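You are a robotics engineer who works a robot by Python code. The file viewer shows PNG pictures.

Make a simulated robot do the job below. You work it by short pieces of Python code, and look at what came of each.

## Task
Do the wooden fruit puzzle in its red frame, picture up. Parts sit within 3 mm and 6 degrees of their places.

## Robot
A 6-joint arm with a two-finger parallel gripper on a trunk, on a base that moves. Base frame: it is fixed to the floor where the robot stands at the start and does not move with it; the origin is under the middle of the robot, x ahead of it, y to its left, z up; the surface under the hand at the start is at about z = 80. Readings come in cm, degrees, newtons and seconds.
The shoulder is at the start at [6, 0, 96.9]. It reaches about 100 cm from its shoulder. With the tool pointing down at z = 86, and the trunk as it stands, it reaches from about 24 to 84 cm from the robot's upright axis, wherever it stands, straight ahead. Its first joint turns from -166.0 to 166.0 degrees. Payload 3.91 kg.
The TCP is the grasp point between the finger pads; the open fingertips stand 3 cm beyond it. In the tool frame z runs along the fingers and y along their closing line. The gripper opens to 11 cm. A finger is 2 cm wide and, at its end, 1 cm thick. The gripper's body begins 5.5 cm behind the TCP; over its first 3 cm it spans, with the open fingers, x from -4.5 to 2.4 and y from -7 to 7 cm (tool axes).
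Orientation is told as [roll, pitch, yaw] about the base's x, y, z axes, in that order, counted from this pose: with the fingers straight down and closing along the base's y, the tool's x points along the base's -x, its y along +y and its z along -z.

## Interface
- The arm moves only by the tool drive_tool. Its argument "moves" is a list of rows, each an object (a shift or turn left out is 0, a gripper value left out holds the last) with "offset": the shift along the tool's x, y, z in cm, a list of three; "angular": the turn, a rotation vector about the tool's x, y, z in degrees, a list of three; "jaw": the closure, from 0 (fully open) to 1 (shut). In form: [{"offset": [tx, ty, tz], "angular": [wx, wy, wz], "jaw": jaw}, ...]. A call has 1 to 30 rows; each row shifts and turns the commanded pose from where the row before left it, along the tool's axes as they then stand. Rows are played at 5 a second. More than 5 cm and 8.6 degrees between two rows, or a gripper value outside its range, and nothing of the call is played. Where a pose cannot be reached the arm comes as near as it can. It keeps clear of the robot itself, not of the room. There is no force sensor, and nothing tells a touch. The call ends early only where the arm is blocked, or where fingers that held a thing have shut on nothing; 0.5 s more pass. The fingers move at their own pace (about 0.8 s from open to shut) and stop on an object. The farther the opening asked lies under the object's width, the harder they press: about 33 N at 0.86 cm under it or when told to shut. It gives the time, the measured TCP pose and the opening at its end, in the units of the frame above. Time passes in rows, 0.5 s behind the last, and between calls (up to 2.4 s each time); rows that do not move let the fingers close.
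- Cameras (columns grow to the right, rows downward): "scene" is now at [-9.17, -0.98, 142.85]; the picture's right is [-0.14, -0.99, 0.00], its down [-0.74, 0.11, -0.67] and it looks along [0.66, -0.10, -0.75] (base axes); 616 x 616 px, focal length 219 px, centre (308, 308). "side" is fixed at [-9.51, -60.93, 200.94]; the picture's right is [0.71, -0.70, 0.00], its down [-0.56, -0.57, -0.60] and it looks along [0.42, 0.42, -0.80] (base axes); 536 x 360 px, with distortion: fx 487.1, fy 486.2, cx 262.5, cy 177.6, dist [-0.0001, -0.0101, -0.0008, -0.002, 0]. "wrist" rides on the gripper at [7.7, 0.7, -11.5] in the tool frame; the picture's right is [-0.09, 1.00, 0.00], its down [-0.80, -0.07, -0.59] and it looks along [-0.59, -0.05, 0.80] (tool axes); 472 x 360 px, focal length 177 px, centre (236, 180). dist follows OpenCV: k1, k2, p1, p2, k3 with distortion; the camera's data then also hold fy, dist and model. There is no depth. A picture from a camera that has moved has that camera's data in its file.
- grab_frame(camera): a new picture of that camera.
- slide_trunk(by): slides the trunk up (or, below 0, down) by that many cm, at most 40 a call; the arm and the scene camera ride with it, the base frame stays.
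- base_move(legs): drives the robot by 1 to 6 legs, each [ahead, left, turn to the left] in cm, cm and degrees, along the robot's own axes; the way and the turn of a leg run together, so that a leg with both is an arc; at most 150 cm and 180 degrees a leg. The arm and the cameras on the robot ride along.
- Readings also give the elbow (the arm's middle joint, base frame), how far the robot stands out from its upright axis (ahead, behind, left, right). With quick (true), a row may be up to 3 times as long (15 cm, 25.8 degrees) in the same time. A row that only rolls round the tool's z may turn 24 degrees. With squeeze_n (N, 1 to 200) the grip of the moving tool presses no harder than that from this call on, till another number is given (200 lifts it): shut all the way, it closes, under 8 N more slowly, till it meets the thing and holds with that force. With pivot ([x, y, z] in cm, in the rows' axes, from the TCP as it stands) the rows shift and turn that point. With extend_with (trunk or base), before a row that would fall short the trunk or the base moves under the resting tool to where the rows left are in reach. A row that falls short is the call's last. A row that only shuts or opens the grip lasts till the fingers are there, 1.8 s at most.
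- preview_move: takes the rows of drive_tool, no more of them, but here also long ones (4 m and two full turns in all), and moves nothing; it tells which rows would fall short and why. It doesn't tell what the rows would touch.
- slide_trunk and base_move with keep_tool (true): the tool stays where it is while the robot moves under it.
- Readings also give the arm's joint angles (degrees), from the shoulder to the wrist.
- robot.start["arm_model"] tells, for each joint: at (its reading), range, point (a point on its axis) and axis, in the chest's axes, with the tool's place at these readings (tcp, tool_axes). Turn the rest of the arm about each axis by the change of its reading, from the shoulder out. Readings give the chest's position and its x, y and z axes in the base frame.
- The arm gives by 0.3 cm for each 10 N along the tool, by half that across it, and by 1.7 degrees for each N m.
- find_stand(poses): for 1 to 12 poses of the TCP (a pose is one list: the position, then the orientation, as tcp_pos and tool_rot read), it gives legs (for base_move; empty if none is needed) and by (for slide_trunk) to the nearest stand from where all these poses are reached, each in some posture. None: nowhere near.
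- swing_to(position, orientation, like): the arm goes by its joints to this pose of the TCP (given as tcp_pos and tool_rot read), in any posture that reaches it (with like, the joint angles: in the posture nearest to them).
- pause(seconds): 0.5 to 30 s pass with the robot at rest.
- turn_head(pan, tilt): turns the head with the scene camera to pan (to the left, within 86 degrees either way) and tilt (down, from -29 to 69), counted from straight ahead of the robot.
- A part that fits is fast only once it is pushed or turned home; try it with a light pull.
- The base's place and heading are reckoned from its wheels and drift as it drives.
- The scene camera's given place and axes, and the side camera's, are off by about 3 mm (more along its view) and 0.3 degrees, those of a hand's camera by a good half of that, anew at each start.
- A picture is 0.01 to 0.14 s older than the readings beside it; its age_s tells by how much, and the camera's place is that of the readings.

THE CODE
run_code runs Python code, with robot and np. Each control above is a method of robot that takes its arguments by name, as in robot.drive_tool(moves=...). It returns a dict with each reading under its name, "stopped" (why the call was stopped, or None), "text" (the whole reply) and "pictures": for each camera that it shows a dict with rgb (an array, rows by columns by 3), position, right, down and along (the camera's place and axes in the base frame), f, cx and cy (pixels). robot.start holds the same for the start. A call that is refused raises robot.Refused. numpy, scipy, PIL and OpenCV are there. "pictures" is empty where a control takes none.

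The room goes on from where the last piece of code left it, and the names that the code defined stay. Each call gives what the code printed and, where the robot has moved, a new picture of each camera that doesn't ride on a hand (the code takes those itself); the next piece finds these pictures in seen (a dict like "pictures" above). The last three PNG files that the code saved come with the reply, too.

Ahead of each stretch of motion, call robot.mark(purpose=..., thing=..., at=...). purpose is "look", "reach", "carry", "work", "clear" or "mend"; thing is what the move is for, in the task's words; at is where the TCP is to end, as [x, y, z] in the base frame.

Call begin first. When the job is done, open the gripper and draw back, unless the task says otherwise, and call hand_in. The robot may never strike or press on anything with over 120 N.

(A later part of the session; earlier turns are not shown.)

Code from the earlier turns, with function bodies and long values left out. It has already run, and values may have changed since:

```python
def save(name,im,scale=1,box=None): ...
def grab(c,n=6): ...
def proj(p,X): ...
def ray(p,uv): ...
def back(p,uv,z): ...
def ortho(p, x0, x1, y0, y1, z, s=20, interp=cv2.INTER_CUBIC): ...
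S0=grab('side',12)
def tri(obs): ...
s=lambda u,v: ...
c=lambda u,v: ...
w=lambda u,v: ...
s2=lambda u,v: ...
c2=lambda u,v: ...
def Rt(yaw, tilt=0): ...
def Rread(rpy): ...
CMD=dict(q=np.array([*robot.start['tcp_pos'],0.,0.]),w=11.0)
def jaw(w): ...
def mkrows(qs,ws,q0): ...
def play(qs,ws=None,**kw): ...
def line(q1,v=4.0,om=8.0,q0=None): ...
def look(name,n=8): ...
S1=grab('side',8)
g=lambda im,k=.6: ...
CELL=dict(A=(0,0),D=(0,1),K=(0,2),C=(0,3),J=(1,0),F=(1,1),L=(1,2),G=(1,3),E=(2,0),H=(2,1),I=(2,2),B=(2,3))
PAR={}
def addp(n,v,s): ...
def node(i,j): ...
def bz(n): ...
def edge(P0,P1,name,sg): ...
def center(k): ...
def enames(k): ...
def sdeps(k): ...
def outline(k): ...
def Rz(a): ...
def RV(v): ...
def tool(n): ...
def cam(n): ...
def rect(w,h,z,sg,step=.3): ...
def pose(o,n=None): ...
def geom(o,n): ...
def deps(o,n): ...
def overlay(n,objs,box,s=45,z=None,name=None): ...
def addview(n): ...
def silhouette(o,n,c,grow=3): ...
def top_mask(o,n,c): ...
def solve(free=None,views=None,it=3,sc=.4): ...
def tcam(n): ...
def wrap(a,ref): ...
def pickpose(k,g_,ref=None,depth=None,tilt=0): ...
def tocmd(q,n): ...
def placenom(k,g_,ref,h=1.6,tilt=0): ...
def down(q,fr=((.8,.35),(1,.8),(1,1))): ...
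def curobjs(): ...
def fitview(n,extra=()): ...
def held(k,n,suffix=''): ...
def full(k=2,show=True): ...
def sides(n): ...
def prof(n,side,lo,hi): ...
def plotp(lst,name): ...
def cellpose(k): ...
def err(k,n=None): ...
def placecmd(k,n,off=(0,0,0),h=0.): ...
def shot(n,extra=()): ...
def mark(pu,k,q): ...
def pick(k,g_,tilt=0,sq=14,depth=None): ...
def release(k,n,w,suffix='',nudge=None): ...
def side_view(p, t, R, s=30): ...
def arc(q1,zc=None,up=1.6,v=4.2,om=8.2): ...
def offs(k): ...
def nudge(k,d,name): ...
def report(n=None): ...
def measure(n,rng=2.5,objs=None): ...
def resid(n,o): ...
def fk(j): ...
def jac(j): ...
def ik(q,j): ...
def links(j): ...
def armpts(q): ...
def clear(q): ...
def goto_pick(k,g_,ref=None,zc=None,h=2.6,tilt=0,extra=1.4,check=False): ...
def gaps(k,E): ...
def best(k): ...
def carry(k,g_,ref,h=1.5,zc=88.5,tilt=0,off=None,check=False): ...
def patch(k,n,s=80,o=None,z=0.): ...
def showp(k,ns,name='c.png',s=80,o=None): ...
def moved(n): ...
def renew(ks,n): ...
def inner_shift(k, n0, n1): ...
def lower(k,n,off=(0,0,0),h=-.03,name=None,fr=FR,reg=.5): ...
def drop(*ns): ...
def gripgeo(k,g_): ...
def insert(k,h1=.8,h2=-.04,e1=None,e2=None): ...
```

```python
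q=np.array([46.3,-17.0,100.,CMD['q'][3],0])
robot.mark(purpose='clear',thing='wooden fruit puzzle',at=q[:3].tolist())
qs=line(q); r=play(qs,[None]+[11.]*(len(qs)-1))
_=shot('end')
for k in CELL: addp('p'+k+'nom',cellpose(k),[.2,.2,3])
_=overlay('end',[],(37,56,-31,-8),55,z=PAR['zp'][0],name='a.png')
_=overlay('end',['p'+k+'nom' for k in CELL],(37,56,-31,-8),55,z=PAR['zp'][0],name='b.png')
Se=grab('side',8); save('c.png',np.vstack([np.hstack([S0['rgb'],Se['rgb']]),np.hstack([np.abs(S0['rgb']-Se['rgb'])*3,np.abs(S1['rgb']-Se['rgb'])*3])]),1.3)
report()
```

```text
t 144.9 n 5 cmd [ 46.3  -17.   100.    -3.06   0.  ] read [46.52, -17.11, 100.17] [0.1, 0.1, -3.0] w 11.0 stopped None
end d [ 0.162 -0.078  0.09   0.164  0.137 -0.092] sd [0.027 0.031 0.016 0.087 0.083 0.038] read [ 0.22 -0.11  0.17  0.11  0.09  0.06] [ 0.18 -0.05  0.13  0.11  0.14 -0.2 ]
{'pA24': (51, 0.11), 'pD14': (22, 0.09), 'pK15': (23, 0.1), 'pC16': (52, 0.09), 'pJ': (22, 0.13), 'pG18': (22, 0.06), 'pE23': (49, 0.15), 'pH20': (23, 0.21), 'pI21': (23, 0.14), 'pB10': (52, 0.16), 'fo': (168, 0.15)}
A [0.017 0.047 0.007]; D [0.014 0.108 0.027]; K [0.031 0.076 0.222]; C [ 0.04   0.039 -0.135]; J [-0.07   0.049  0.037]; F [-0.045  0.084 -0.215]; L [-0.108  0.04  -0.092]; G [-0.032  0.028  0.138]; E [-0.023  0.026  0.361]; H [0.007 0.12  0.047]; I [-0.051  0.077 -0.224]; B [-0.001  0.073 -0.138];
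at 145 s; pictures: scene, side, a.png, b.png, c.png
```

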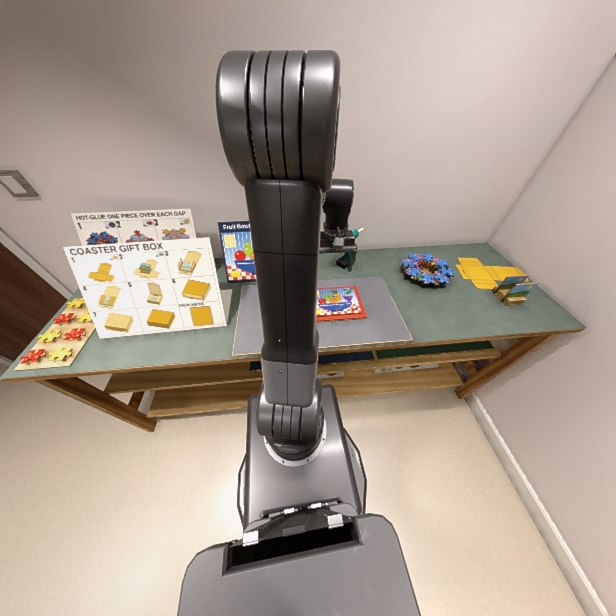

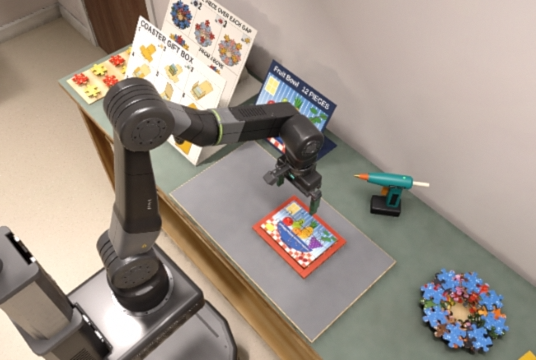

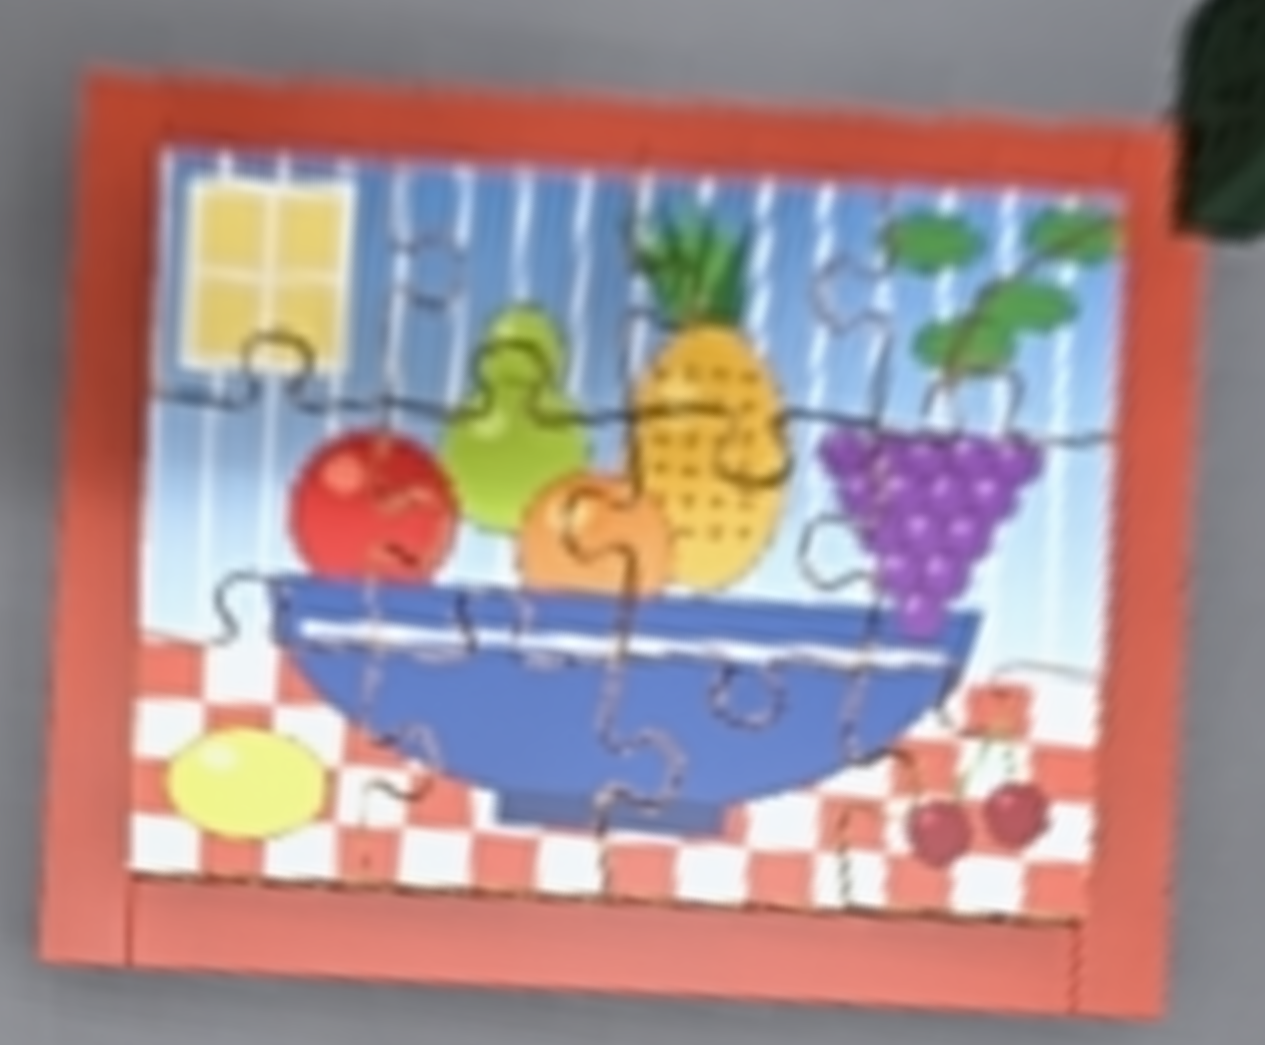

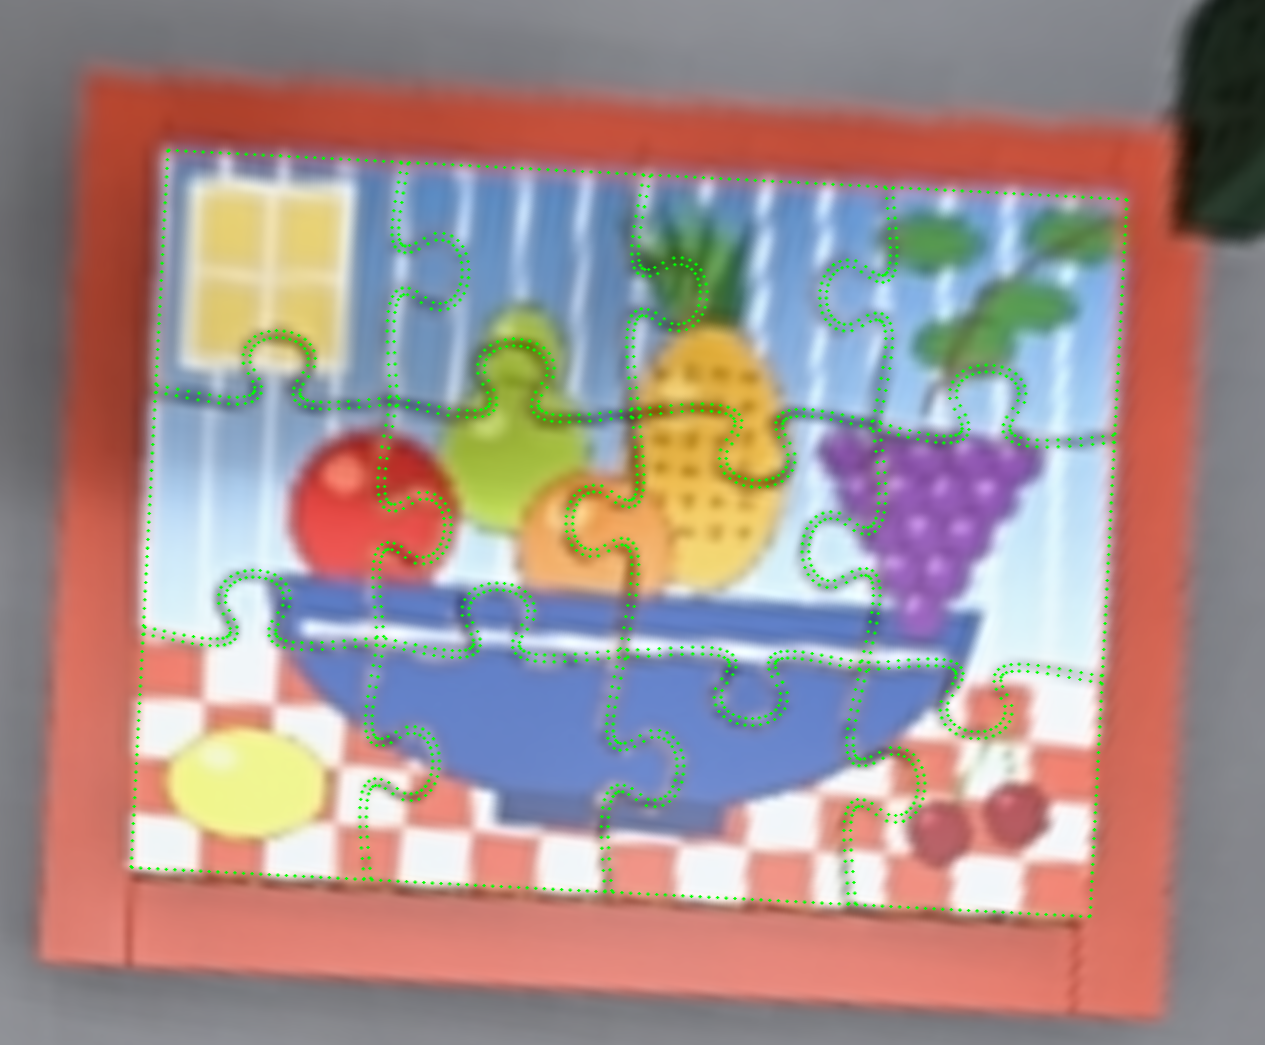

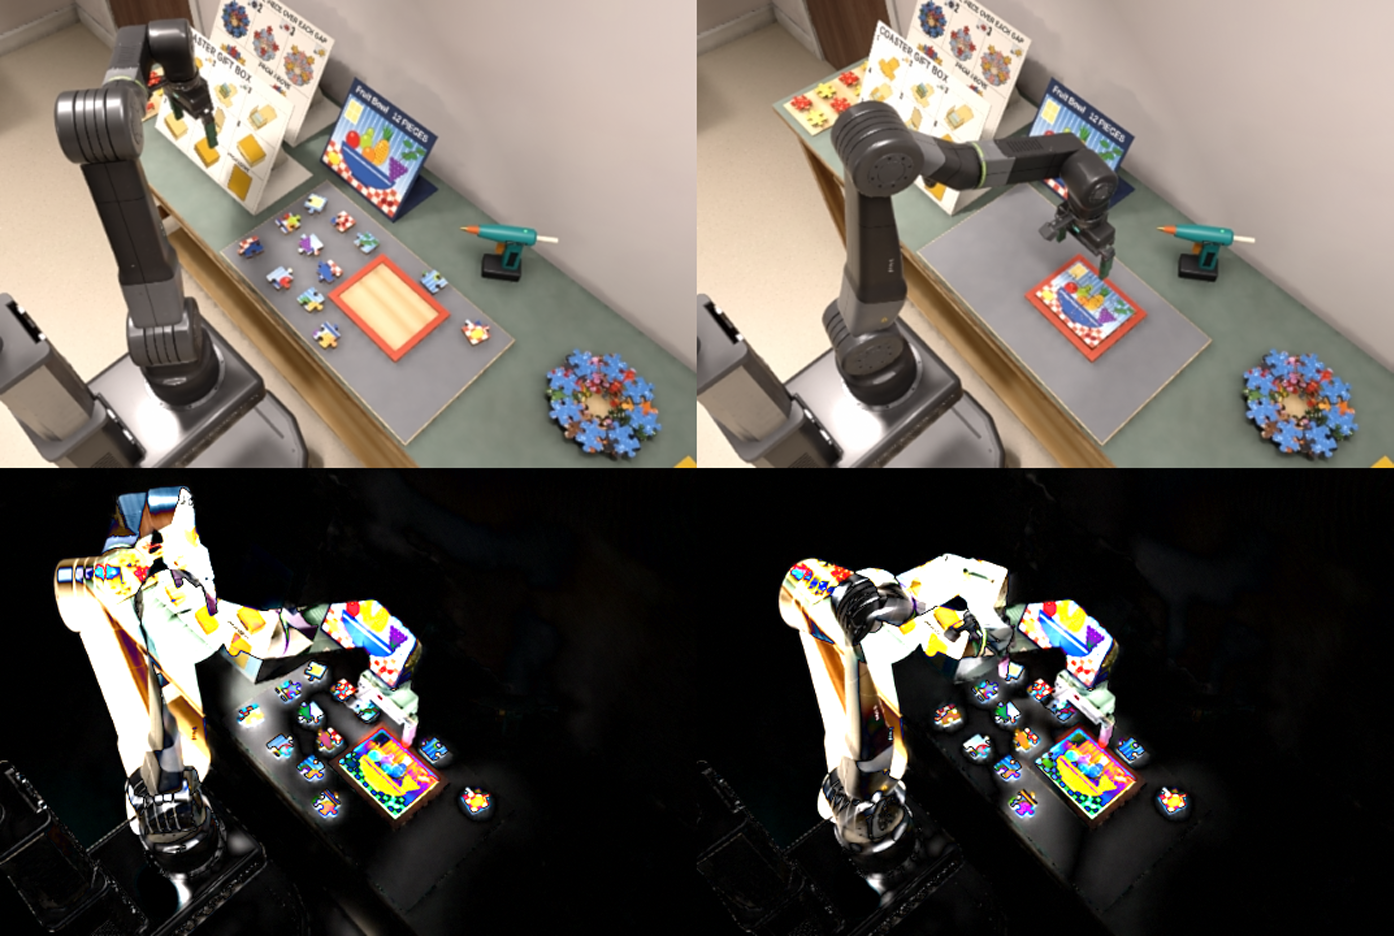

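Request:
hand_in()

```text
Handed in.
```

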